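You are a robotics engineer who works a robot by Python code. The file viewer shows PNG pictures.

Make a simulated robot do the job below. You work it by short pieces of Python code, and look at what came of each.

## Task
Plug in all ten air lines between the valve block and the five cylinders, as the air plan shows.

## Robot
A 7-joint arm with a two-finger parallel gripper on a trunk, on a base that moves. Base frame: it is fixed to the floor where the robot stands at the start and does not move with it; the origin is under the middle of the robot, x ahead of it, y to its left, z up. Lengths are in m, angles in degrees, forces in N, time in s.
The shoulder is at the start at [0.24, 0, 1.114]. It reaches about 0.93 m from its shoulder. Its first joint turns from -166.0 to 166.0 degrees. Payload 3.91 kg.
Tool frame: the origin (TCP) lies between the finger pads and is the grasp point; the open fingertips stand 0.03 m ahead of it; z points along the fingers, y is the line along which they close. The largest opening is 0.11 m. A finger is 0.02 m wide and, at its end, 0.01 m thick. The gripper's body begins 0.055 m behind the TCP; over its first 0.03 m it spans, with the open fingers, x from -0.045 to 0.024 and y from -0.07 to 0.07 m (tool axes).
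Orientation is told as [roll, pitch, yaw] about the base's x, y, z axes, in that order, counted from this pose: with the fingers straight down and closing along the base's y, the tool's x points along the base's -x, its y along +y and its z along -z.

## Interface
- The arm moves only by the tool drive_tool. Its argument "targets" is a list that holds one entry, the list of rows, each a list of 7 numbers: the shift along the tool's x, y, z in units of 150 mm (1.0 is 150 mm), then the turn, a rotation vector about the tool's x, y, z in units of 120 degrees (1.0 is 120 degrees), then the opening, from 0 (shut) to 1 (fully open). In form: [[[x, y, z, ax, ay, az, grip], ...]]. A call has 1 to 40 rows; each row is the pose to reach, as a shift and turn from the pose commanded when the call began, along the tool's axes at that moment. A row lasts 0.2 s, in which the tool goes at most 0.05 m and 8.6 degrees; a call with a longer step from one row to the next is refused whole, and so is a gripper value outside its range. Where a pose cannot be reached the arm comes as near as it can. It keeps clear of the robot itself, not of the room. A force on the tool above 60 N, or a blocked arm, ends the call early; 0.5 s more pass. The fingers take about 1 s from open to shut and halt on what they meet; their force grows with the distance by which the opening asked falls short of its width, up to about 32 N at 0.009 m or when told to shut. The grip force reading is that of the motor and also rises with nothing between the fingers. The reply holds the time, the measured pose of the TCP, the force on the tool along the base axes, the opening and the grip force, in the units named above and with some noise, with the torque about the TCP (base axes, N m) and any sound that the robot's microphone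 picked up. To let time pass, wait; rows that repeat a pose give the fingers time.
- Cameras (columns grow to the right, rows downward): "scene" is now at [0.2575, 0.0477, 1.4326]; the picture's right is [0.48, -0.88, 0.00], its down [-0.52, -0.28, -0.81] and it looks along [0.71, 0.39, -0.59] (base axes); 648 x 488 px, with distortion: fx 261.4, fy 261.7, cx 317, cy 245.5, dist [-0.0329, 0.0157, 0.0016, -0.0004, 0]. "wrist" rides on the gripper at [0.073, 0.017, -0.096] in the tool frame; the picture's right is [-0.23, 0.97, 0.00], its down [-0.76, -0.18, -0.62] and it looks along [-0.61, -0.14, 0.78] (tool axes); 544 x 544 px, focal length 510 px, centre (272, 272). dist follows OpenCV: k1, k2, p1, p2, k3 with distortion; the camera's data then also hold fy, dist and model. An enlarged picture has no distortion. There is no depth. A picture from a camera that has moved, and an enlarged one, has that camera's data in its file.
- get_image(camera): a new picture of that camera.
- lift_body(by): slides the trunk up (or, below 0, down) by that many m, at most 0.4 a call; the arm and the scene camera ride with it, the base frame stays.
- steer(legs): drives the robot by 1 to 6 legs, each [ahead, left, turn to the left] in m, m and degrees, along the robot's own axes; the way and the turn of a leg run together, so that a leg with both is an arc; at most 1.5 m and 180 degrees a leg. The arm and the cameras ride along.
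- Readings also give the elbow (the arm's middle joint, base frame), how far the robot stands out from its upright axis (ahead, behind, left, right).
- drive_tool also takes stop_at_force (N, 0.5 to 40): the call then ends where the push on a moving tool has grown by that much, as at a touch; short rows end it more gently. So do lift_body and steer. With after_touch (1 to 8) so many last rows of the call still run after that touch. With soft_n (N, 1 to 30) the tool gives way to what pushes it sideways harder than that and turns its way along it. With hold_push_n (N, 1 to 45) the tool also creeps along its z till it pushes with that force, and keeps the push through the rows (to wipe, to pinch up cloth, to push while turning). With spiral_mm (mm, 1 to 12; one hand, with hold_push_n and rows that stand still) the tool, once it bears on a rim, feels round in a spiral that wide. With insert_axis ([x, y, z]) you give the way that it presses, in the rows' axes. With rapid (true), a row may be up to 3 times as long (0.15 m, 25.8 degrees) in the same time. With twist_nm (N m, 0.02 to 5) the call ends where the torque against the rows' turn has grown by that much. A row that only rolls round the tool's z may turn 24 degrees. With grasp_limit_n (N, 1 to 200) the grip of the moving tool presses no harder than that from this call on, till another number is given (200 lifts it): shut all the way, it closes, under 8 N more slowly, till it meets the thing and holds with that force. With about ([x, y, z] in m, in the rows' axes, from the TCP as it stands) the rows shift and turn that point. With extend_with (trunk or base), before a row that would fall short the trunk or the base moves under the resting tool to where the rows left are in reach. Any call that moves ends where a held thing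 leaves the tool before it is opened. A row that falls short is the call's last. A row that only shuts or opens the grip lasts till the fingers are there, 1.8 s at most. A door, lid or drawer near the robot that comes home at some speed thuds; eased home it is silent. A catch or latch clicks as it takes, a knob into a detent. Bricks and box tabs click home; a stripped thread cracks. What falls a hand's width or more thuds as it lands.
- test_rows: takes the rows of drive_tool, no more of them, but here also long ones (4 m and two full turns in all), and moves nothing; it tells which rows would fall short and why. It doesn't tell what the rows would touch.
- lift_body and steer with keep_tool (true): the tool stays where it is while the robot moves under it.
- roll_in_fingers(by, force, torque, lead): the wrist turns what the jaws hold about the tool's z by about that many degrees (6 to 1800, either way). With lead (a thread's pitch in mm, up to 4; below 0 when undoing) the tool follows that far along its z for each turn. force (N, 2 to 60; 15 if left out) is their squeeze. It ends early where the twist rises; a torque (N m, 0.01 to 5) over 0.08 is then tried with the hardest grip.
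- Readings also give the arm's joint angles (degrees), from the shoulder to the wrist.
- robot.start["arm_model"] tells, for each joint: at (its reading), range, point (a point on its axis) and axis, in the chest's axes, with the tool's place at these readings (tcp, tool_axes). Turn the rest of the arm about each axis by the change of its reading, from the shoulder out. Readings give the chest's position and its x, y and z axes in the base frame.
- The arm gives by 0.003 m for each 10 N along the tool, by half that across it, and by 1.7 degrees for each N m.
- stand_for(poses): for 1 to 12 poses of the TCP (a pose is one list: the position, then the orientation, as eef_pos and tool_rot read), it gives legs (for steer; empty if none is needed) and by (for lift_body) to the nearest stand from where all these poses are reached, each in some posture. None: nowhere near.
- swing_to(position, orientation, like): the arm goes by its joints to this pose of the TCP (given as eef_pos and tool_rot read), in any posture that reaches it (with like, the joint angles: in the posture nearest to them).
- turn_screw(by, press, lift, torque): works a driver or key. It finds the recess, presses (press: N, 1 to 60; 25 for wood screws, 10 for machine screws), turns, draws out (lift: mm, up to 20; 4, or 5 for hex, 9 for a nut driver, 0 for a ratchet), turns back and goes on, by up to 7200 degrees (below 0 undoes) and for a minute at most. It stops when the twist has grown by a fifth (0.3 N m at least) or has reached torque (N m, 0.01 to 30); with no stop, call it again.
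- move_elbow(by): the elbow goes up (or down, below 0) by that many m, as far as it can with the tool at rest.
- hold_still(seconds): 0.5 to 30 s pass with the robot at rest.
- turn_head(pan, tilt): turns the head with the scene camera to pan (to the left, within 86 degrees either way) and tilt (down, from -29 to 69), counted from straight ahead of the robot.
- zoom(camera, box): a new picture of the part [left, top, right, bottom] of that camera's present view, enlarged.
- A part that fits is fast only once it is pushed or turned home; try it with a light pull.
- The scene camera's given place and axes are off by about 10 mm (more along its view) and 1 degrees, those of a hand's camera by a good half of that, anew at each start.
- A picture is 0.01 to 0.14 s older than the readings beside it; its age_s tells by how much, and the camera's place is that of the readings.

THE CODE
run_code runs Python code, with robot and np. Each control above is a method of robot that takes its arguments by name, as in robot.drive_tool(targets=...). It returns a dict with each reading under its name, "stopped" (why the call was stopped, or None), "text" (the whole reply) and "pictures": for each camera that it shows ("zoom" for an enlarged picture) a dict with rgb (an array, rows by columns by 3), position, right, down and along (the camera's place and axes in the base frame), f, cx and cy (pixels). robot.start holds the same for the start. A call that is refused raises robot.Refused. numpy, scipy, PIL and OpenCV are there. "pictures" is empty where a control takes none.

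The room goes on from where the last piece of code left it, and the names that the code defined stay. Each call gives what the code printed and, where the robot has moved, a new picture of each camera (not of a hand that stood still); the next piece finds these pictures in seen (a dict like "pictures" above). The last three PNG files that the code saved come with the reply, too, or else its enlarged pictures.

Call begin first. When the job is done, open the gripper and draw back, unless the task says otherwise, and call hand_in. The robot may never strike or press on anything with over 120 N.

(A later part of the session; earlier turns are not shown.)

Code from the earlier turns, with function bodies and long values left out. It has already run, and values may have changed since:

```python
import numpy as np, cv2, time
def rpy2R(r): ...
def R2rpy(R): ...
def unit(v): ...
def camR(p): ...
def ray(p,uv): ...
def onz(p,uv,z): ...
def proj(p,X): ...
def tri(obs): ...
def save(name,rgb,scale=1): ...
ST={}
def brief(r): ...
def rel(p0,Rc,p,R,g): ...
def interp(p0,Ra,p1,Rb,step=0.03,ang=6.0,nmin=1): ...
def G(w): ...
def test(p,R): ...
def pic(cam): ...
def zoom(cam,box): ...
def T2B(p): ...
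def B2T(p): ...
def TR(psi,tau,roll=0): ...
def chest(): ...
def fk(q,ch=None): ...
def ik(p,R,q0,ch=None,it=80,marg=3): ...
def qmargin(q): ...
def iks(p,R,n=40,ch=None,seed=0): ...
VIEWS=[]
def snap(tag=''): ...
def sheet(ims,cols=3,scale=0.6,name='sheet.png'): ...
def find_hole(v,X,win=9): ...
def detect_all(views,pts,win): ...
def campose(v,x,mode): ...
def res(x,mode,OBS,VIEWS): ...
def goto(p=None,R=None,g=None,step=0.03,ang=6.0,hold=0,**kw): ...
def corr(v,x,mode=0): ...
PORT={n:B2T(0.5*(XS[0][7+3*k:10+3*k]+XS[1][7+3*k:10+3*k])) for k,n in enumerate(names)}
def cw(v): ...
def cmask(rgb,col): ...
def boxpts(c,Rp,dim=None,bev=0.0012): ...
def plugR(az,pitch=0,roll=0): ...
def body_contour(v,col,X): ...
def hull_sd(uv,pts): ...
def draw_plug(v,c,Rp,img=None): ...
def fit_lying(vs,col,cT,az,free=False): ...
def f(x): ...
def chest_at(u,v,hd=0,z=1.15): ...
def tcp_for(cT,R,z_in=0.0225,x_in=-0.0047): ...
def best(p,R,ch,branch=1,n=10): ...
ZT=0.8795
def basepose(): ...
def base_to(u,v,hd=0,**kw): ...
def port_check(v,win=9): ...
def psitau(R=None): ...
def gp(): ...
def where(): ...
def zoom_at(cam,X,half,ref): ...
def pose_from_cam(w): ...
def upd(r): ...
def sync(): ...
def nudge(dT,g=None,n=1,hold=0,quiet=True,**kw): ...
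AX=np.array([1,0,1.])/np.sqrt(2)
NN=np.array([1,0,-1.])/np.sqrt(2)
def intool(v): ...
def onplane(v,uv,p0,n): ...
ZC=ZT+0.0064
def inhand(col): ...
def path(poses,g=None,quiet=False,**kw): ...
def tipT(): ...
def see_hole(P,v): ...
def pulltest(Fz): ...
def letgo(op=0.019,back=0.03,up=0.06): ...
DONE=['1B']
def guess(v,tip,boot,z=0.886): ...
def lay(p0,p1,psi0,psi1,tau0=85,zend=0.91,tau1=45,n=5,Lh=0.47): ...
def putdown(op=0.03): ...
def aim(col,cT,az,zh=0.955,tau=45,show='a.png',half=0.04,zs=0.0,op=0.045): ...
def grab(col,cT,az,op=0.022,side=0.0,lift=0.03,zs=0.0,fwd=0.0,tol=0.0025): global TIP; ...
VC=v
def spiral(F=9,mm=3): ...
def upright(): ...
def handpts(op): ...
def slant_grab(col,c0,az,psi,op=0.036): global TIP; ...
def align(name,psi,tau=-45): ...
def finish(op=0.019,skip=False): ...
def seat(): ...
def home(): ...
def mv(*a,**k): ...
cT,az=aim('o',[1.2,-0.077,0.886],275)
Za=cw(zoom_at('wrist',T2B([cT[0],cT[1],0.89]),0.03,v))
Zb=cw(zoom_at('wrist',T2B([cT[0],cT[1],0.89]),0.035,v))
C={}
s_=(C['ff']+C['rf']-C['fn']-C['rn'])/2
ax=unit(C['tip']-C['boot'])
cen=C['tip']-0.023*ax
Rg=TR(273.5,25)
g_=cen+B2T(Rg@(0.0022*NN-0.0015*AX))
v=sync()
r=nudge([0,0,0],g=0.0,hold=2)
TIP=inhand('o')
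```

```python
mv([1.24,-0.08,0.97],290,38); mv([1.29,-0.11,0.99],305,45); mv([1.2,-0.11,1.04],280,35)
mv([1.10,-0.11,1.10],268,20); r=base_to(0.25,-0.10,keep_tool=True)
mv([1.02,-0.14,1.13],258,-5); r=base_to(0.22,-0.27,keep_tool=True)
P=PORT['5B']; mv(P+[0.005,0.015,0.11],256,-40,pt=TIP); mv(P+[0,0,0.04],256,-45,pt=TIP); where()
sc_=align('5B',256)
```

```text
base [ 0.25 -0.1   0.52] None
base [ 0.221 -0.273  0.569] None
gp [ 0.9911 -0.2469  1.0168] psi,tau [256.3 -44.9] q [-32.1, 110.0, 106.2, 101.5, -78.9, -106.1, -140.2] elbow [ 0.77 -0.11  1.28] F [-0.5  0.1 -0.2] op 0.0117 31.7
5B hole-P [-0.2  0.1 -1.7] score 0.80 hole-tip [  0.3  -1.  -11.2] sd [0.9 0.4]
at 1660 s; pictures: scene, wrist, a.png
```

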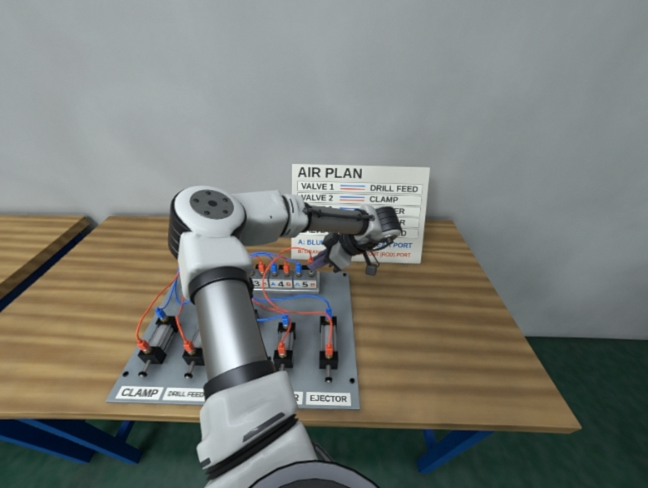

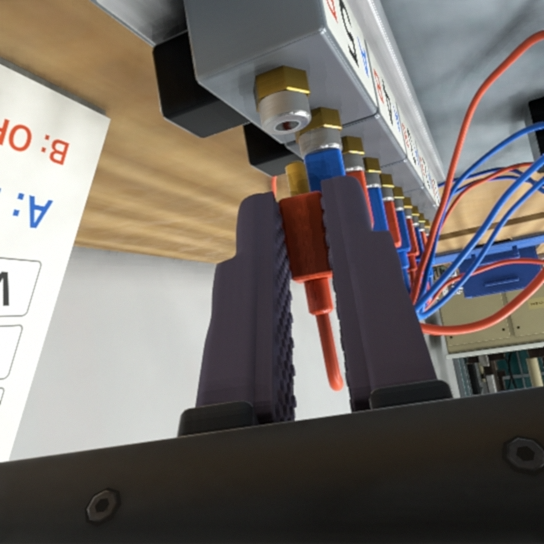

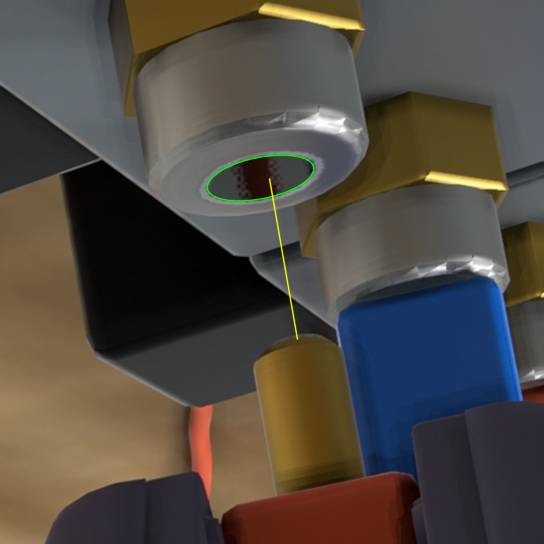

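```python
def finish(op=0.019):
    dep=seat()
    if dep<0.0028:
        print('on the rim; spiral'); r,dep=spiral()
        if dep<0.004:
            print('!! not in'); save('a.png',zoom('wrist',[230,110,380,260])['rgb']); return False
        ST['sn']='snap' in r['text']; upright()
    sn,Fz=home()
    if not sn:
        print('!! no snap'); save('a.png',zoom('wrist',[230,110,380,260])['rgb']); return False
    ok=pulltest(Fz); sheet([ST['holeimg'],ST['seatimg']],cols=2,scale=0.5,name='a.png')
    if ok: letgo(op); DONE.append(ST['port']); print('done',DONE)
    return ok
ok=finish()
if ok:
    mv([0.97,-0.23,1.18],250,-12); mv([0.98,-0.10,1.20],140,5); r=base_to(0.27,-0.02,keep_tool=True); mv([1.13,0.06,1.13],40,40,g=G(0.10)); v=sync(); where(); save('b.png',v['rgb'],1.2)
```

```text
second look: side -0.3 mm, down -4.9, score 0.70
first stop [-0.1  0.5 -7.7] True [-2.1  0.6 -2.1]
   heard: snap
pushed [  0.4  -1.  -11.6] [-3.4  1.1 10.3] False
pull -5.0 N, rose 0.7 mm
done ['1B', 'Df', '1A', 'Dr', '2A', 'Cr', 'Cf', '2B', '3A', 'Gr', 'Gf', '3B', '4A', 'Er', 'Ef', '4B', '5A', 'Tr', '5B']
base [ 0.271 -0.025  0.569] None
gp [1.1297 0.0592 1.1321] psi,tau [40.1 39.8] q [-49.3, 109.8, 86.3, 97.6, -70.3, -89.7, 91.5] elbow [0.75 0.21 1.29] F [-0.1 -0.6  0.2] op 0.1002 0.0
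at 1688 s; pictures: scene, wrist, a.png, b.png
```

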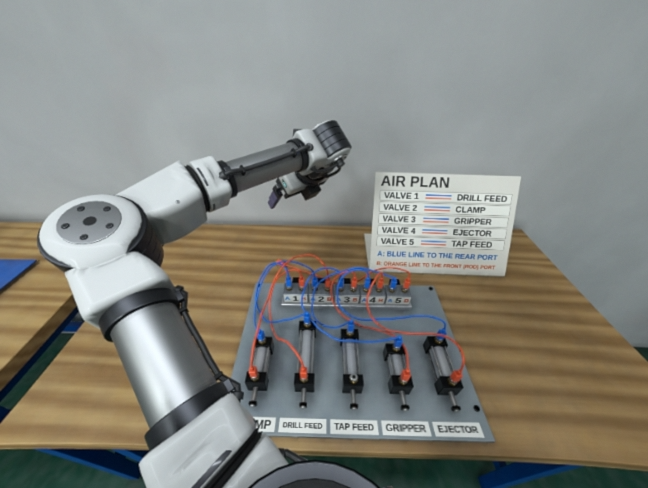

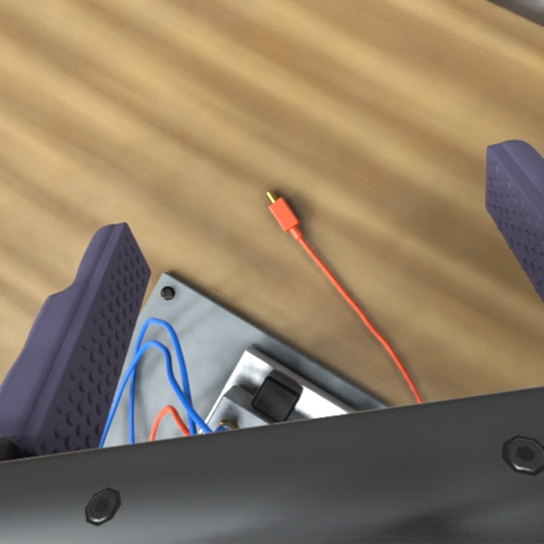

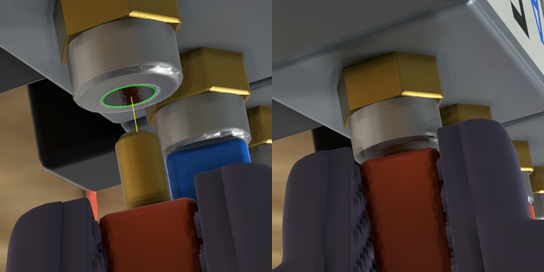

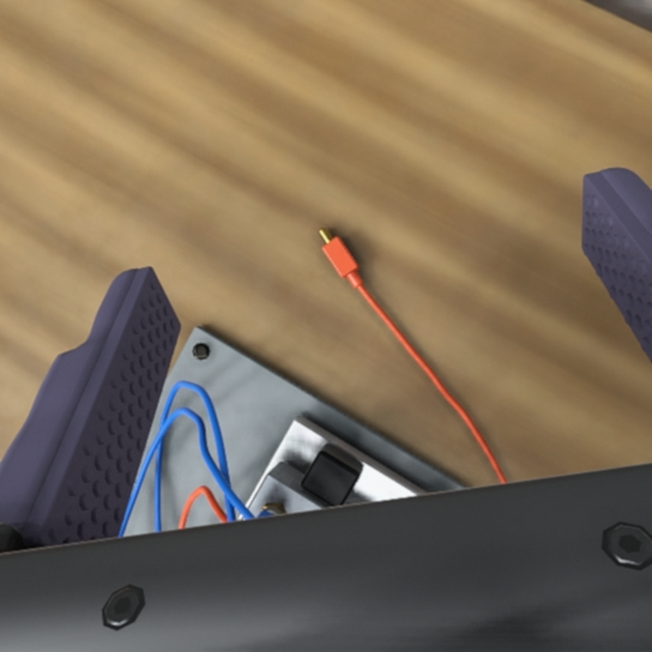

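```python
c0,az=guess(v,(268,193),(299,237)); print('solenoid',B2T(onz(v,(281,371),0.93)),B2T(onz(v,(302,391),0.93)))
mv([c0[0],c0[1],1.06],az,10,g=G(0.04)); mv([c0[0],c0[1],0.96],az,0,hold=1); v=sync()
z=cw(zoom_at('wrist',T2B([c0[0],c0[1],ZC]),0.04,v)); c,Rp,az2,e=fit_lying([z],'o',[c0[0],c0[1],ZC],az); c1=B2T(c); print(c1,az2,e)
nudge([0,0,0],g=G(0.024)); sync()
r=mv([c1[0],c1[1],0.905],az2,0,step=0.015,stop_at_force=3); sync(); assert not r['stopped']
r=mv([c1[0],c1[1],0.8875],az2,0,step=0.003,stop_at_force=3); sync(); where()
r=nudge([0,0,0],g=0.0,hold=2); print(r['opening']); sync(); assert 0.011<r['opening']<0.0135
nudge([0,0,0.012],n=2); sync()
r=mv([1.182,0.085,0.90],58,0,stop_at_force=3); sync(); print(r['stopped'])
r=mv([1.182,0.085,0.8875],58,0,step=0.002,stop_at_force=3); sync(); where()
nudge([0,0,0],g=G(0.026),hold=1); nudge([0,0,0.11],n=4)
mv([1.182,0.085,1.03],58,45)
cT,az=aim('o',[1.182,0.085,0.886],58,zh=0.97); where()
```

```text
guess [1.1392 0.1098 0.886 ] 64.9 len 0.042
solenoid [1.0435 0.0504 0.93  ] [1.0391 0.0312 0.93  ]
[1.1402 0.1095 0.8859] 64.97979407730817 0.4189968754075199
gp [1.1403 0.1112 0.8884] psi,tau [64.9  0.1] q [-44.0, 84.4, 89.6, 64.7, -84.7, -88.0, 94.9] elbow [0.79 0.2  1.13] F [0.  0.8 0.2] op 0.0245 0.1
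0.0117
None
gp [1.1819 0.085  0.8878] psi,tau [58.2  0. ] q [-33.6, 84.8, 89.0, 49.9, -85.4, -87.3, 106.0] elbow [0.83 0.15 1.14] F [ 0.3 -0.3 -0.7] op 0.0117 31.8
plug [1.1831 0.0891 0.8859] az 52.2 fit 0.41 mm
gp [1.1826 0.0861 0.9693] psi,tau [58.2 45.1] q [-35.9, 98.4, 105.1, 82.1, -56.8, -88.5, 72.7] elbow [0.82 0.16 1.21] F [ 0.8  0.1 -0.1] op 0.0449 0.2
at 1709 s; pictures: scene, wrist, a.png
```

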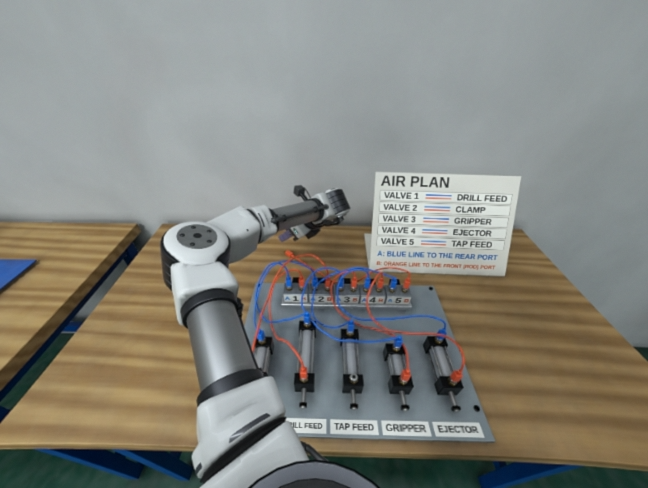

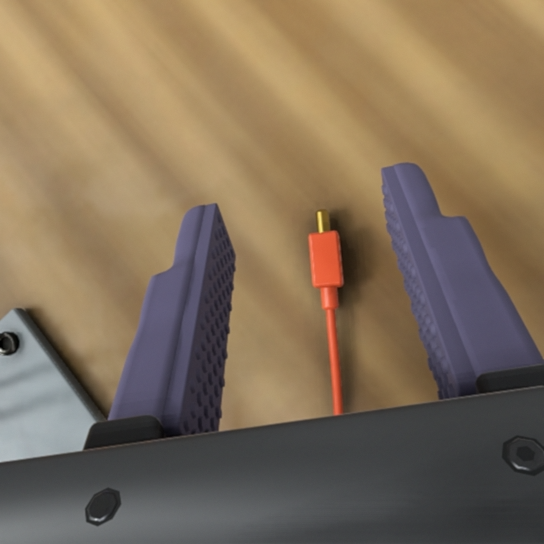

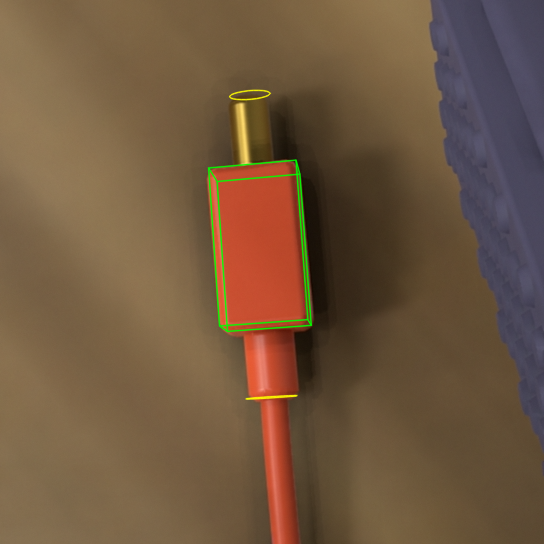

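```python
ok=grab('o',cT,az); TIP[1]=-0.001; where()
if ok:
    save('b.png',ST['handimg'],0.5)
    mv([1.17,0.05,1.0],52,45); mv([1.09,-0.05,1.16],50,28); where()
    r=base_to(0.2,-0.12,keep_tool=True)
    mv([0.98,-0.15,1.27],65,5); where(); mv([0.87,-0.14,1.26],110,-10); where()
    r=base_to(0.04,-0.12,keep_tool=True)
    r=mv([0.79,-0.10,1.15],170,-30,stop_at_force=4); P=PORT['Tf']; print(r['stopped'])
    r=mv(P+[0,0,0.08],180,-45,pt=TIP,stop_at_force=4); print(r['stopped']); where()
    r=mv(P+[0,0,0.03],180,-45,pt=TIP,stop_at_force=4); print(r['stopped'])
    align('Tf',180)
```

```text
touch at [1.1814 0.0886 0.8879] True
opening 0.0116 32.0
in hand: front 12.0 mm, y -0.9, width 11.1, tip px [237. 108.]
gp [1.1832 0.0872 0.9182] psi,tau [52.5 44.9] q [-38.1, 95.5, 108.0, 84.8, -52.3, -82.1, 72.9] elbow [0.81 0.17 1.19] F [ 0.4 -0.5 -0.6] op 0.0116 32.1
gp [ 1.0888 -0.0494  1.1597] psi,tau [49.8 28.1] q [-36.1, 112.7, 82.4, 89.7, -85.2, -103.9, 79.4] elbow [0.8  0.15 1.31] F [-0.6  0.6 -0.3] op 0.0115 32.4
base [ 0.201 -0.119  0.658] None
gp [ 0.98   -0.1516  1.2692] psi,tau [65.2  4.8] q [-34.3, 118.3, 73.0, 69.8, -107.7, -115.2, 72.9] elbow [0.72 0.04 1.34] F [ 0.1 -0.   0.1] op 0.0115 32.0
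gp [ 0.8696 -0.1376  1.2596] psi,tau [109.7  -9.8] q [-59.0, 115.9, 61.0, 98.2, -125.2, -102.2, 17.7] elbow [0.63 0.14 1.33] F [ 0.8 -0.1 -0.7] op 0.0115 32.6
base [ 0.038 -0.119  0.604] None
None
None
gp [ 0.7628 -0.0912  1.0474] psi,tau [179.9 -44.8] q [-73.6, 98.7, 84.2, 138.0, -57.6, -70.0, -72.7] elbow [0.41 0.22 1.21] F [-0.3 -0.7 -0.3] op 0.0115 32.1
None
Tf hole-P [ 0.   0.  -1.7] score 0.47 hole-tip [  0.8  -0.1 -10.8] sd [0.4 0.7]
at 1750 s; pictures: scene, wrist, b.png, a.png
```

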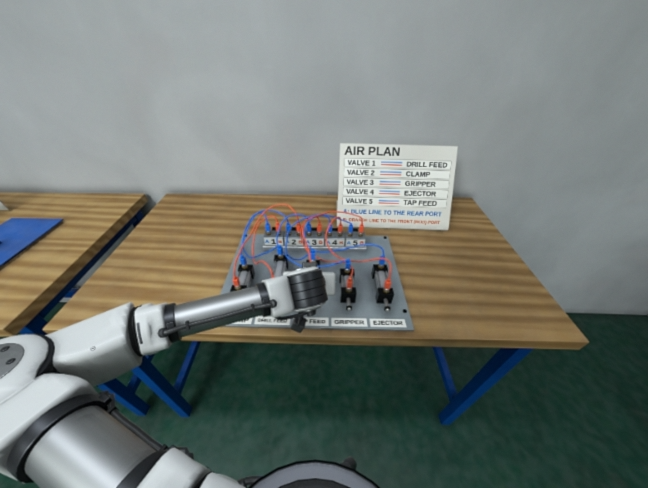

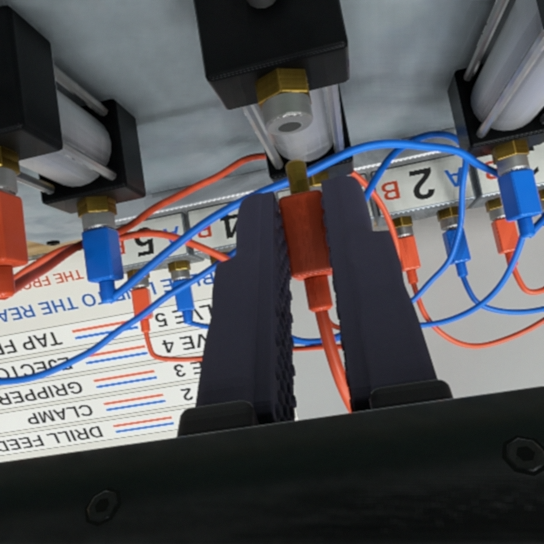

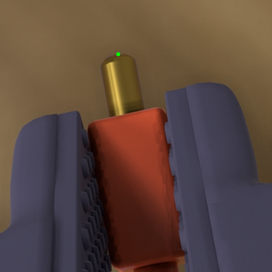

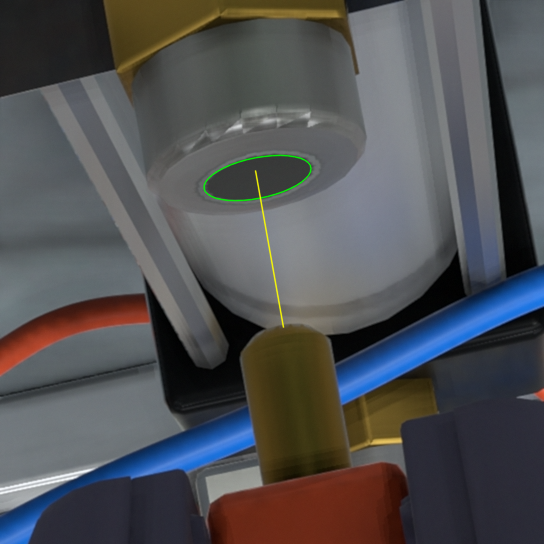

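```python
ok=finish()
if ok:
    mv([0.70,-0.09,1.12],180,-40,g=1.0); r=base_to(-0.12,-0.09); where()
    mv([0.62,-0.09,1.03],180,-35); where(); v=sync(); save('b.png',v['rgb'],1.3)
```

```text
second look: side 0.1 mm, down -6.6, score 0.42
first stop [ 0.6 -0.2 -0.8] True [-0.5 -0.6  0.4]
on the rim; spiral
t 1758.7 p [0.7392, 0.0987, 0.9757] rot [-0.1, -45.5, 14.6] F [-4.2, 0.5, 0.7] T [-0.03, 0.07, -0.01] op 0.0116 gf 32.0 stop: stopped in row 5: it sank and bears again, or is held from two sides; the commanded pose is now the measured one
    mean force: [-2.28, -0.7, 6.73] | joints allow a turn about the tool's z of: [280.0, -160.0] | the tool went since the first touch: [-0.0001, 0.0, -0.003] | stopped in row 5: it sank and bears again, or is held from two sides; the commanded pose is now the measured one
after spiral [-0.7038 -0.2165 -5.8218] [-3.9  1.5  0.7]
upright [-0.0063 -0.0006 -1.    ] [-2.1  0.2 -2.4] [-1.7322  0.1978 -6.786 ]
   heard: snap
pushed [ -1.2   0.6 -11.8] [-3.3  0.4 11.9] False
pull -5.4 N, rose -0.3 mm
done ['1B', 'Df', '1A', 'Dr', '2A', 'Cr', 'Cf', '2B', '3A', 'Gr', 'Gf', '3B', '4A', 'Er', 'Ef', '4B', '5A', 'Tr', '5B', 'Tf']
base [-0.12  -0.091  0.497] None
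gp [ 0.5441 -0.0646  1.1207] psi,tau [179.7 -39.8] q [-78.8, 102.0, 67.9, 141.6, -78.1, -77.4, -68.3] elbow [0.22 0.25 1.26] F [0.2 0.9 0. ] op 0.1096 0.1
gp [ 0.6205 -0.0887  1.032 ] psi,tau [180.2 -35.2] q [-65.0, 98.1, 85.4, 129.8, -66.5, -74.3, -69.8] elbow [0.3  0.22 1.23] F [-1.   0.5  0.3] op 0.1096 0.0
at 1774 s; pictures: scene, wrist, a.png, b.png
```

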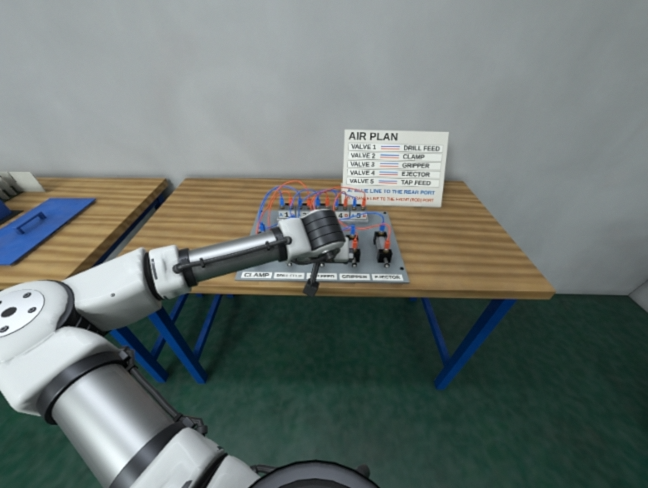

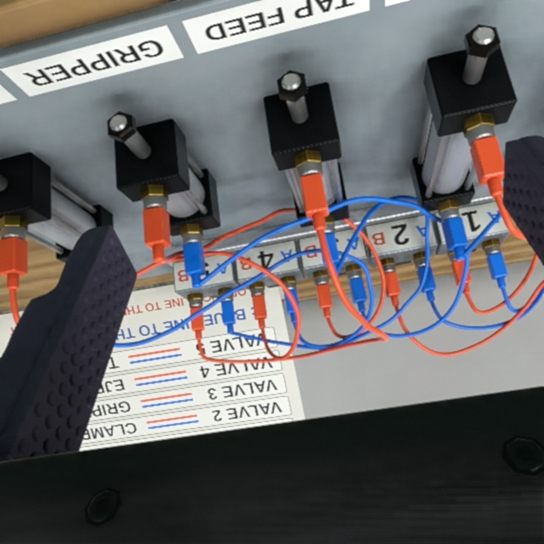

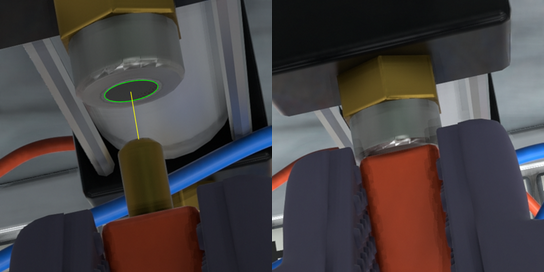

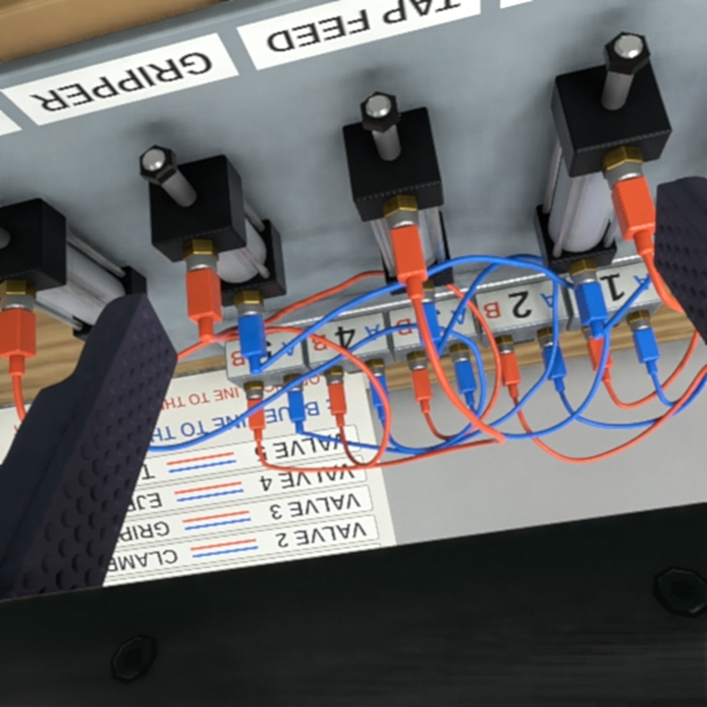

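```python
tiles={}
def shots(ns):
    v=sync()
    for n in ns:
        X=T2B(PORT[n]+[0,0,0.004]); uv=proj(v,X)
        z=zoom_at('wrist',X,0.022,v); im=np.ascontiguousarray(z['rgb'][::-1,::-1]).copy(); cv2.putText(im,n,(15,70),0,2.4,(0,255,0),5); tiles[n]=im
mv([0.62,0.06,1.05],180,-35); shots(['Cf','Df','1A','1B','2A','2B'])
mv([0.62,-0.14,1.05],180,-35); shots(['Tf','Gf','3A','3B','4A','4B','Tr','Dr'])
r=base_to(-0.10,-0.2,keep_tool=True)
mv([0.62,-0.25,1.05],180,-35); shots(['Ef','Er','Gr','5A','5B'])
r=base_to(-0.08,0.05); mv([0.66,0.19,1.06],165,-35); shots(['Cr'])
sheet([tiles[n] for n in ['1A','1B','2A','2B','3A','3B','4A','4B','5A','5B','Cr','Dr','Tr','Gr','Er','Cf','Df','Tf','Gf','Ef']],cols=5,scale=0.4,name='a.png')
mv([0.70,0.05,1.2],150,-5); r=base_to(0.1,-0.08,keep_tool=True); mv([0.8,-0.02,1.22],70,15); mv([0.86,-0.09,1.32],13,38); v=sync(); where()
z=zoom_at('wrist',T2B([0.89,-0.02,0.96]),0.19,v); save('b.png',z['rgb'],1.6)
z=zoom_at('wrist',T2B([0.89,-0.17,0.96]),0.16,v); save('c.png',z['rgb'],1.6)
```

```text
base [-0.1   -0.2    0.444] None
base [-0.079  0.05   0.444] None
base [ 0.098 -0.08   0.48 ] None
gp [ 0.8602 -0.0882  1.3194] psi,tau [13.2 37.9] q [-52.1, 115.9, 57.6, 100.9, -87.0, -100.4, 114.9] elbow [0.55 0.16 1.34] F [-0.   0.6  0.1] op 0.1096 0.0
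at 1802 s; pictures: scene, wrist, a.png, b.png, c.png
```

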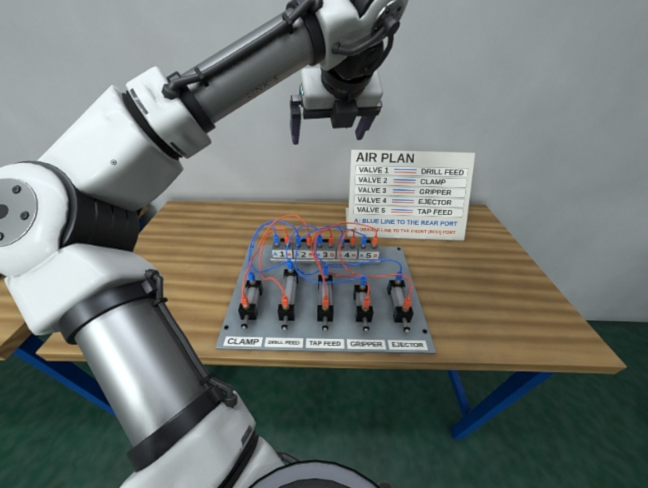

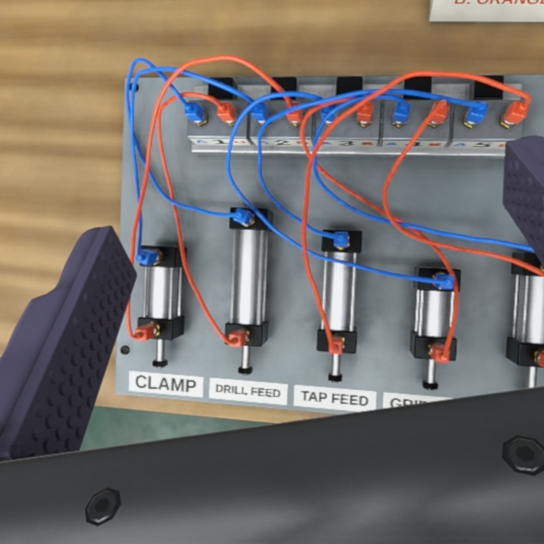

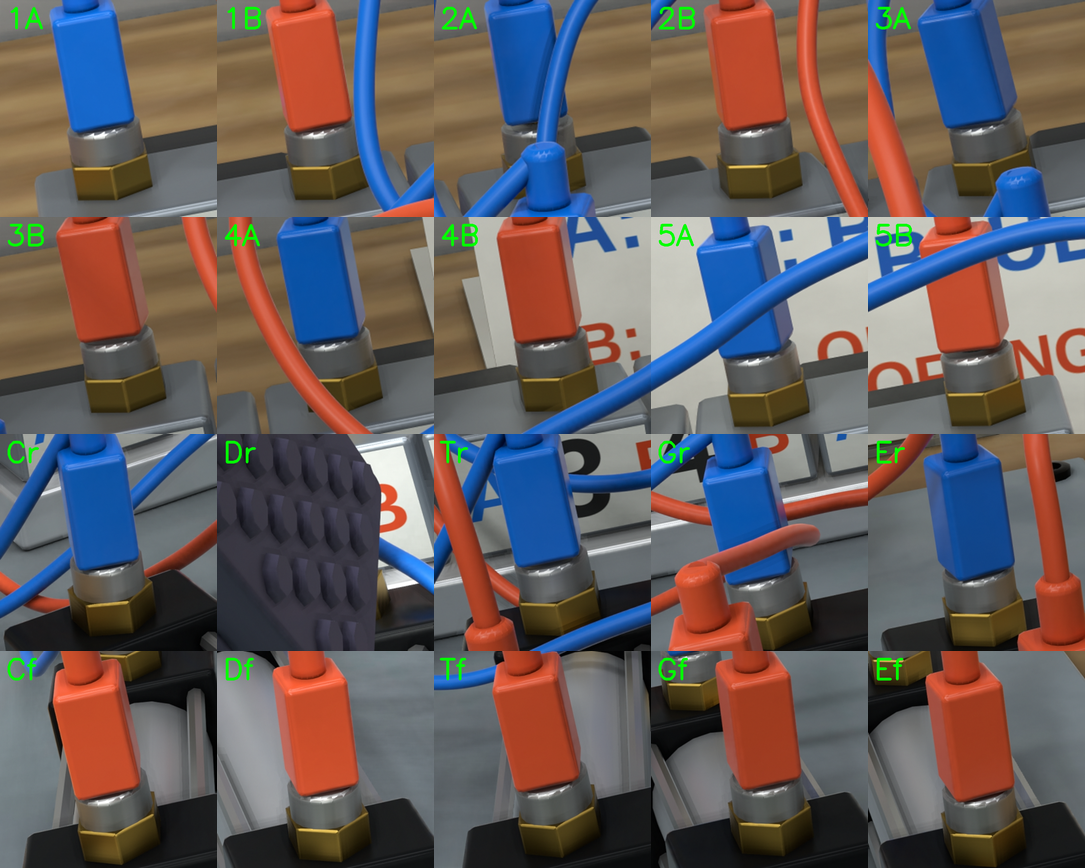

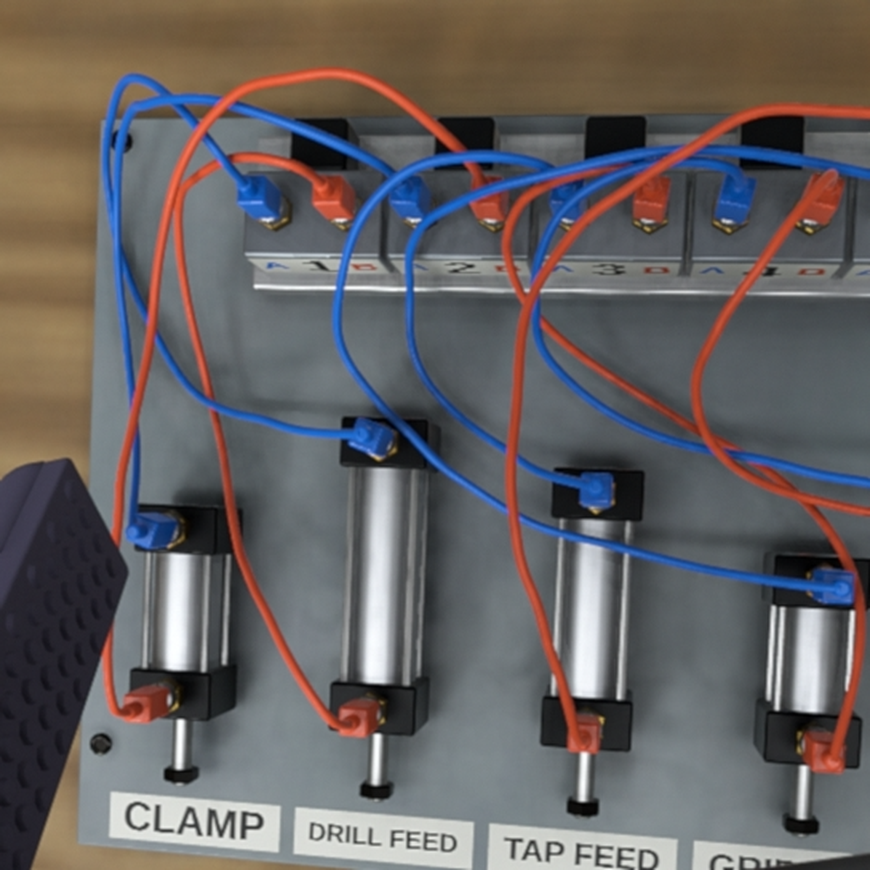

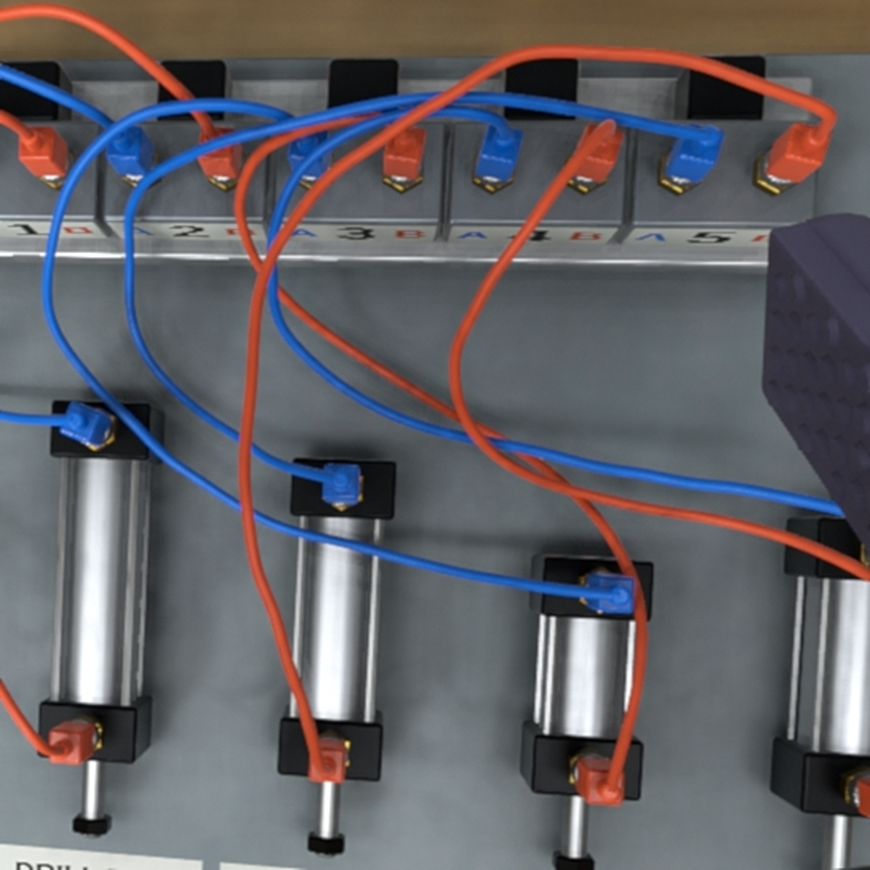

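```python
print('stand corner now',B2T(onz(v,(431,20),ZT+0.003)),'before',B2T(onz(VC,(82,53),ZT+0.003)),B2T(onz(cw(VIEWS[13]),((966-816)*2,62),ZT+0.003)))
mv([0.74,-0.03,1.22],110,0); r=base_to(-0.08,-0.02); mv([0.64,-0.03,1.12],175,-25); mv([0.64,-0.03,1.06],180,-35); shots(['Dr']); save('a.png',tiles['Dr'],0.6)
mv([0.55,0.05,1.2],150,-5); mv([0.45,0.25,1.22],90,0,g=1.0); where()
upd(robot.turn_head(pan=-5,tilt=35)); upd(robot.hold_still(seconds=3))
sc=pic('scene'); z=zoom_at('scene',T2B([0.95,-0.15,0.98]),0.28,sc); save('b.png',z['rgb'],1.4)
```

```text
stand corner now [ 1.113  -0.1748  0.8825] before [ 1.3038 -0.1768  0.8825] [ 1.116  -0.1791  0.8825]
base [-0.083 -0.02   0.486] None
gp [0.4504 0.2476 1.219 ] psi,tau [89.8  0. ] q [-100.8, 109.2, 59.9, 107.2, -118.9, -110.5, 73.6] elbow [0.12 0.32 1.31] F [-0.4 -0.2 -0.1] op 0.1096 0.0
at 1821 s; pictures: scene, wrist, a.png, b.png
```

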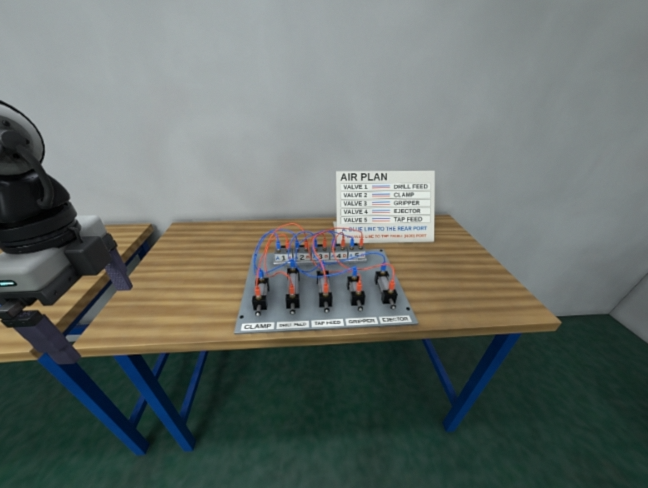

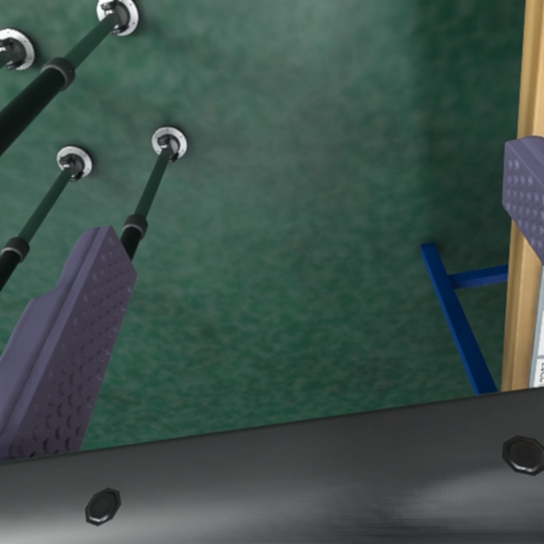

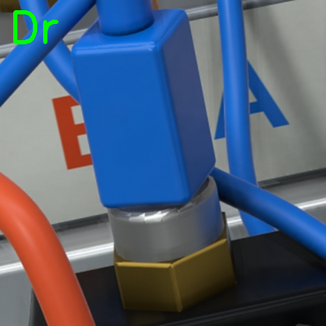

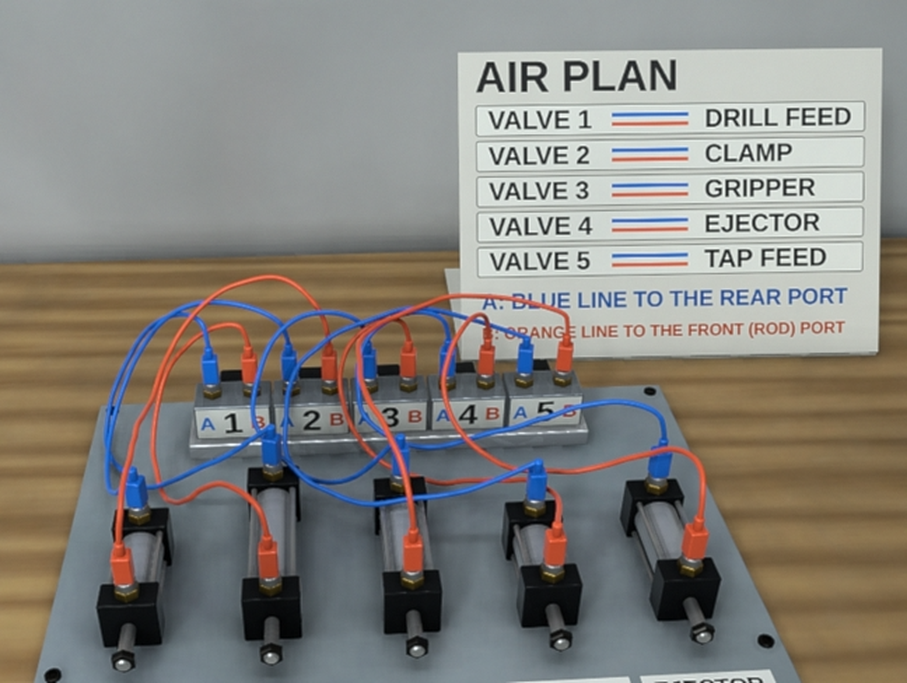

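Request:
hand_in()

```text
Handed in.
```

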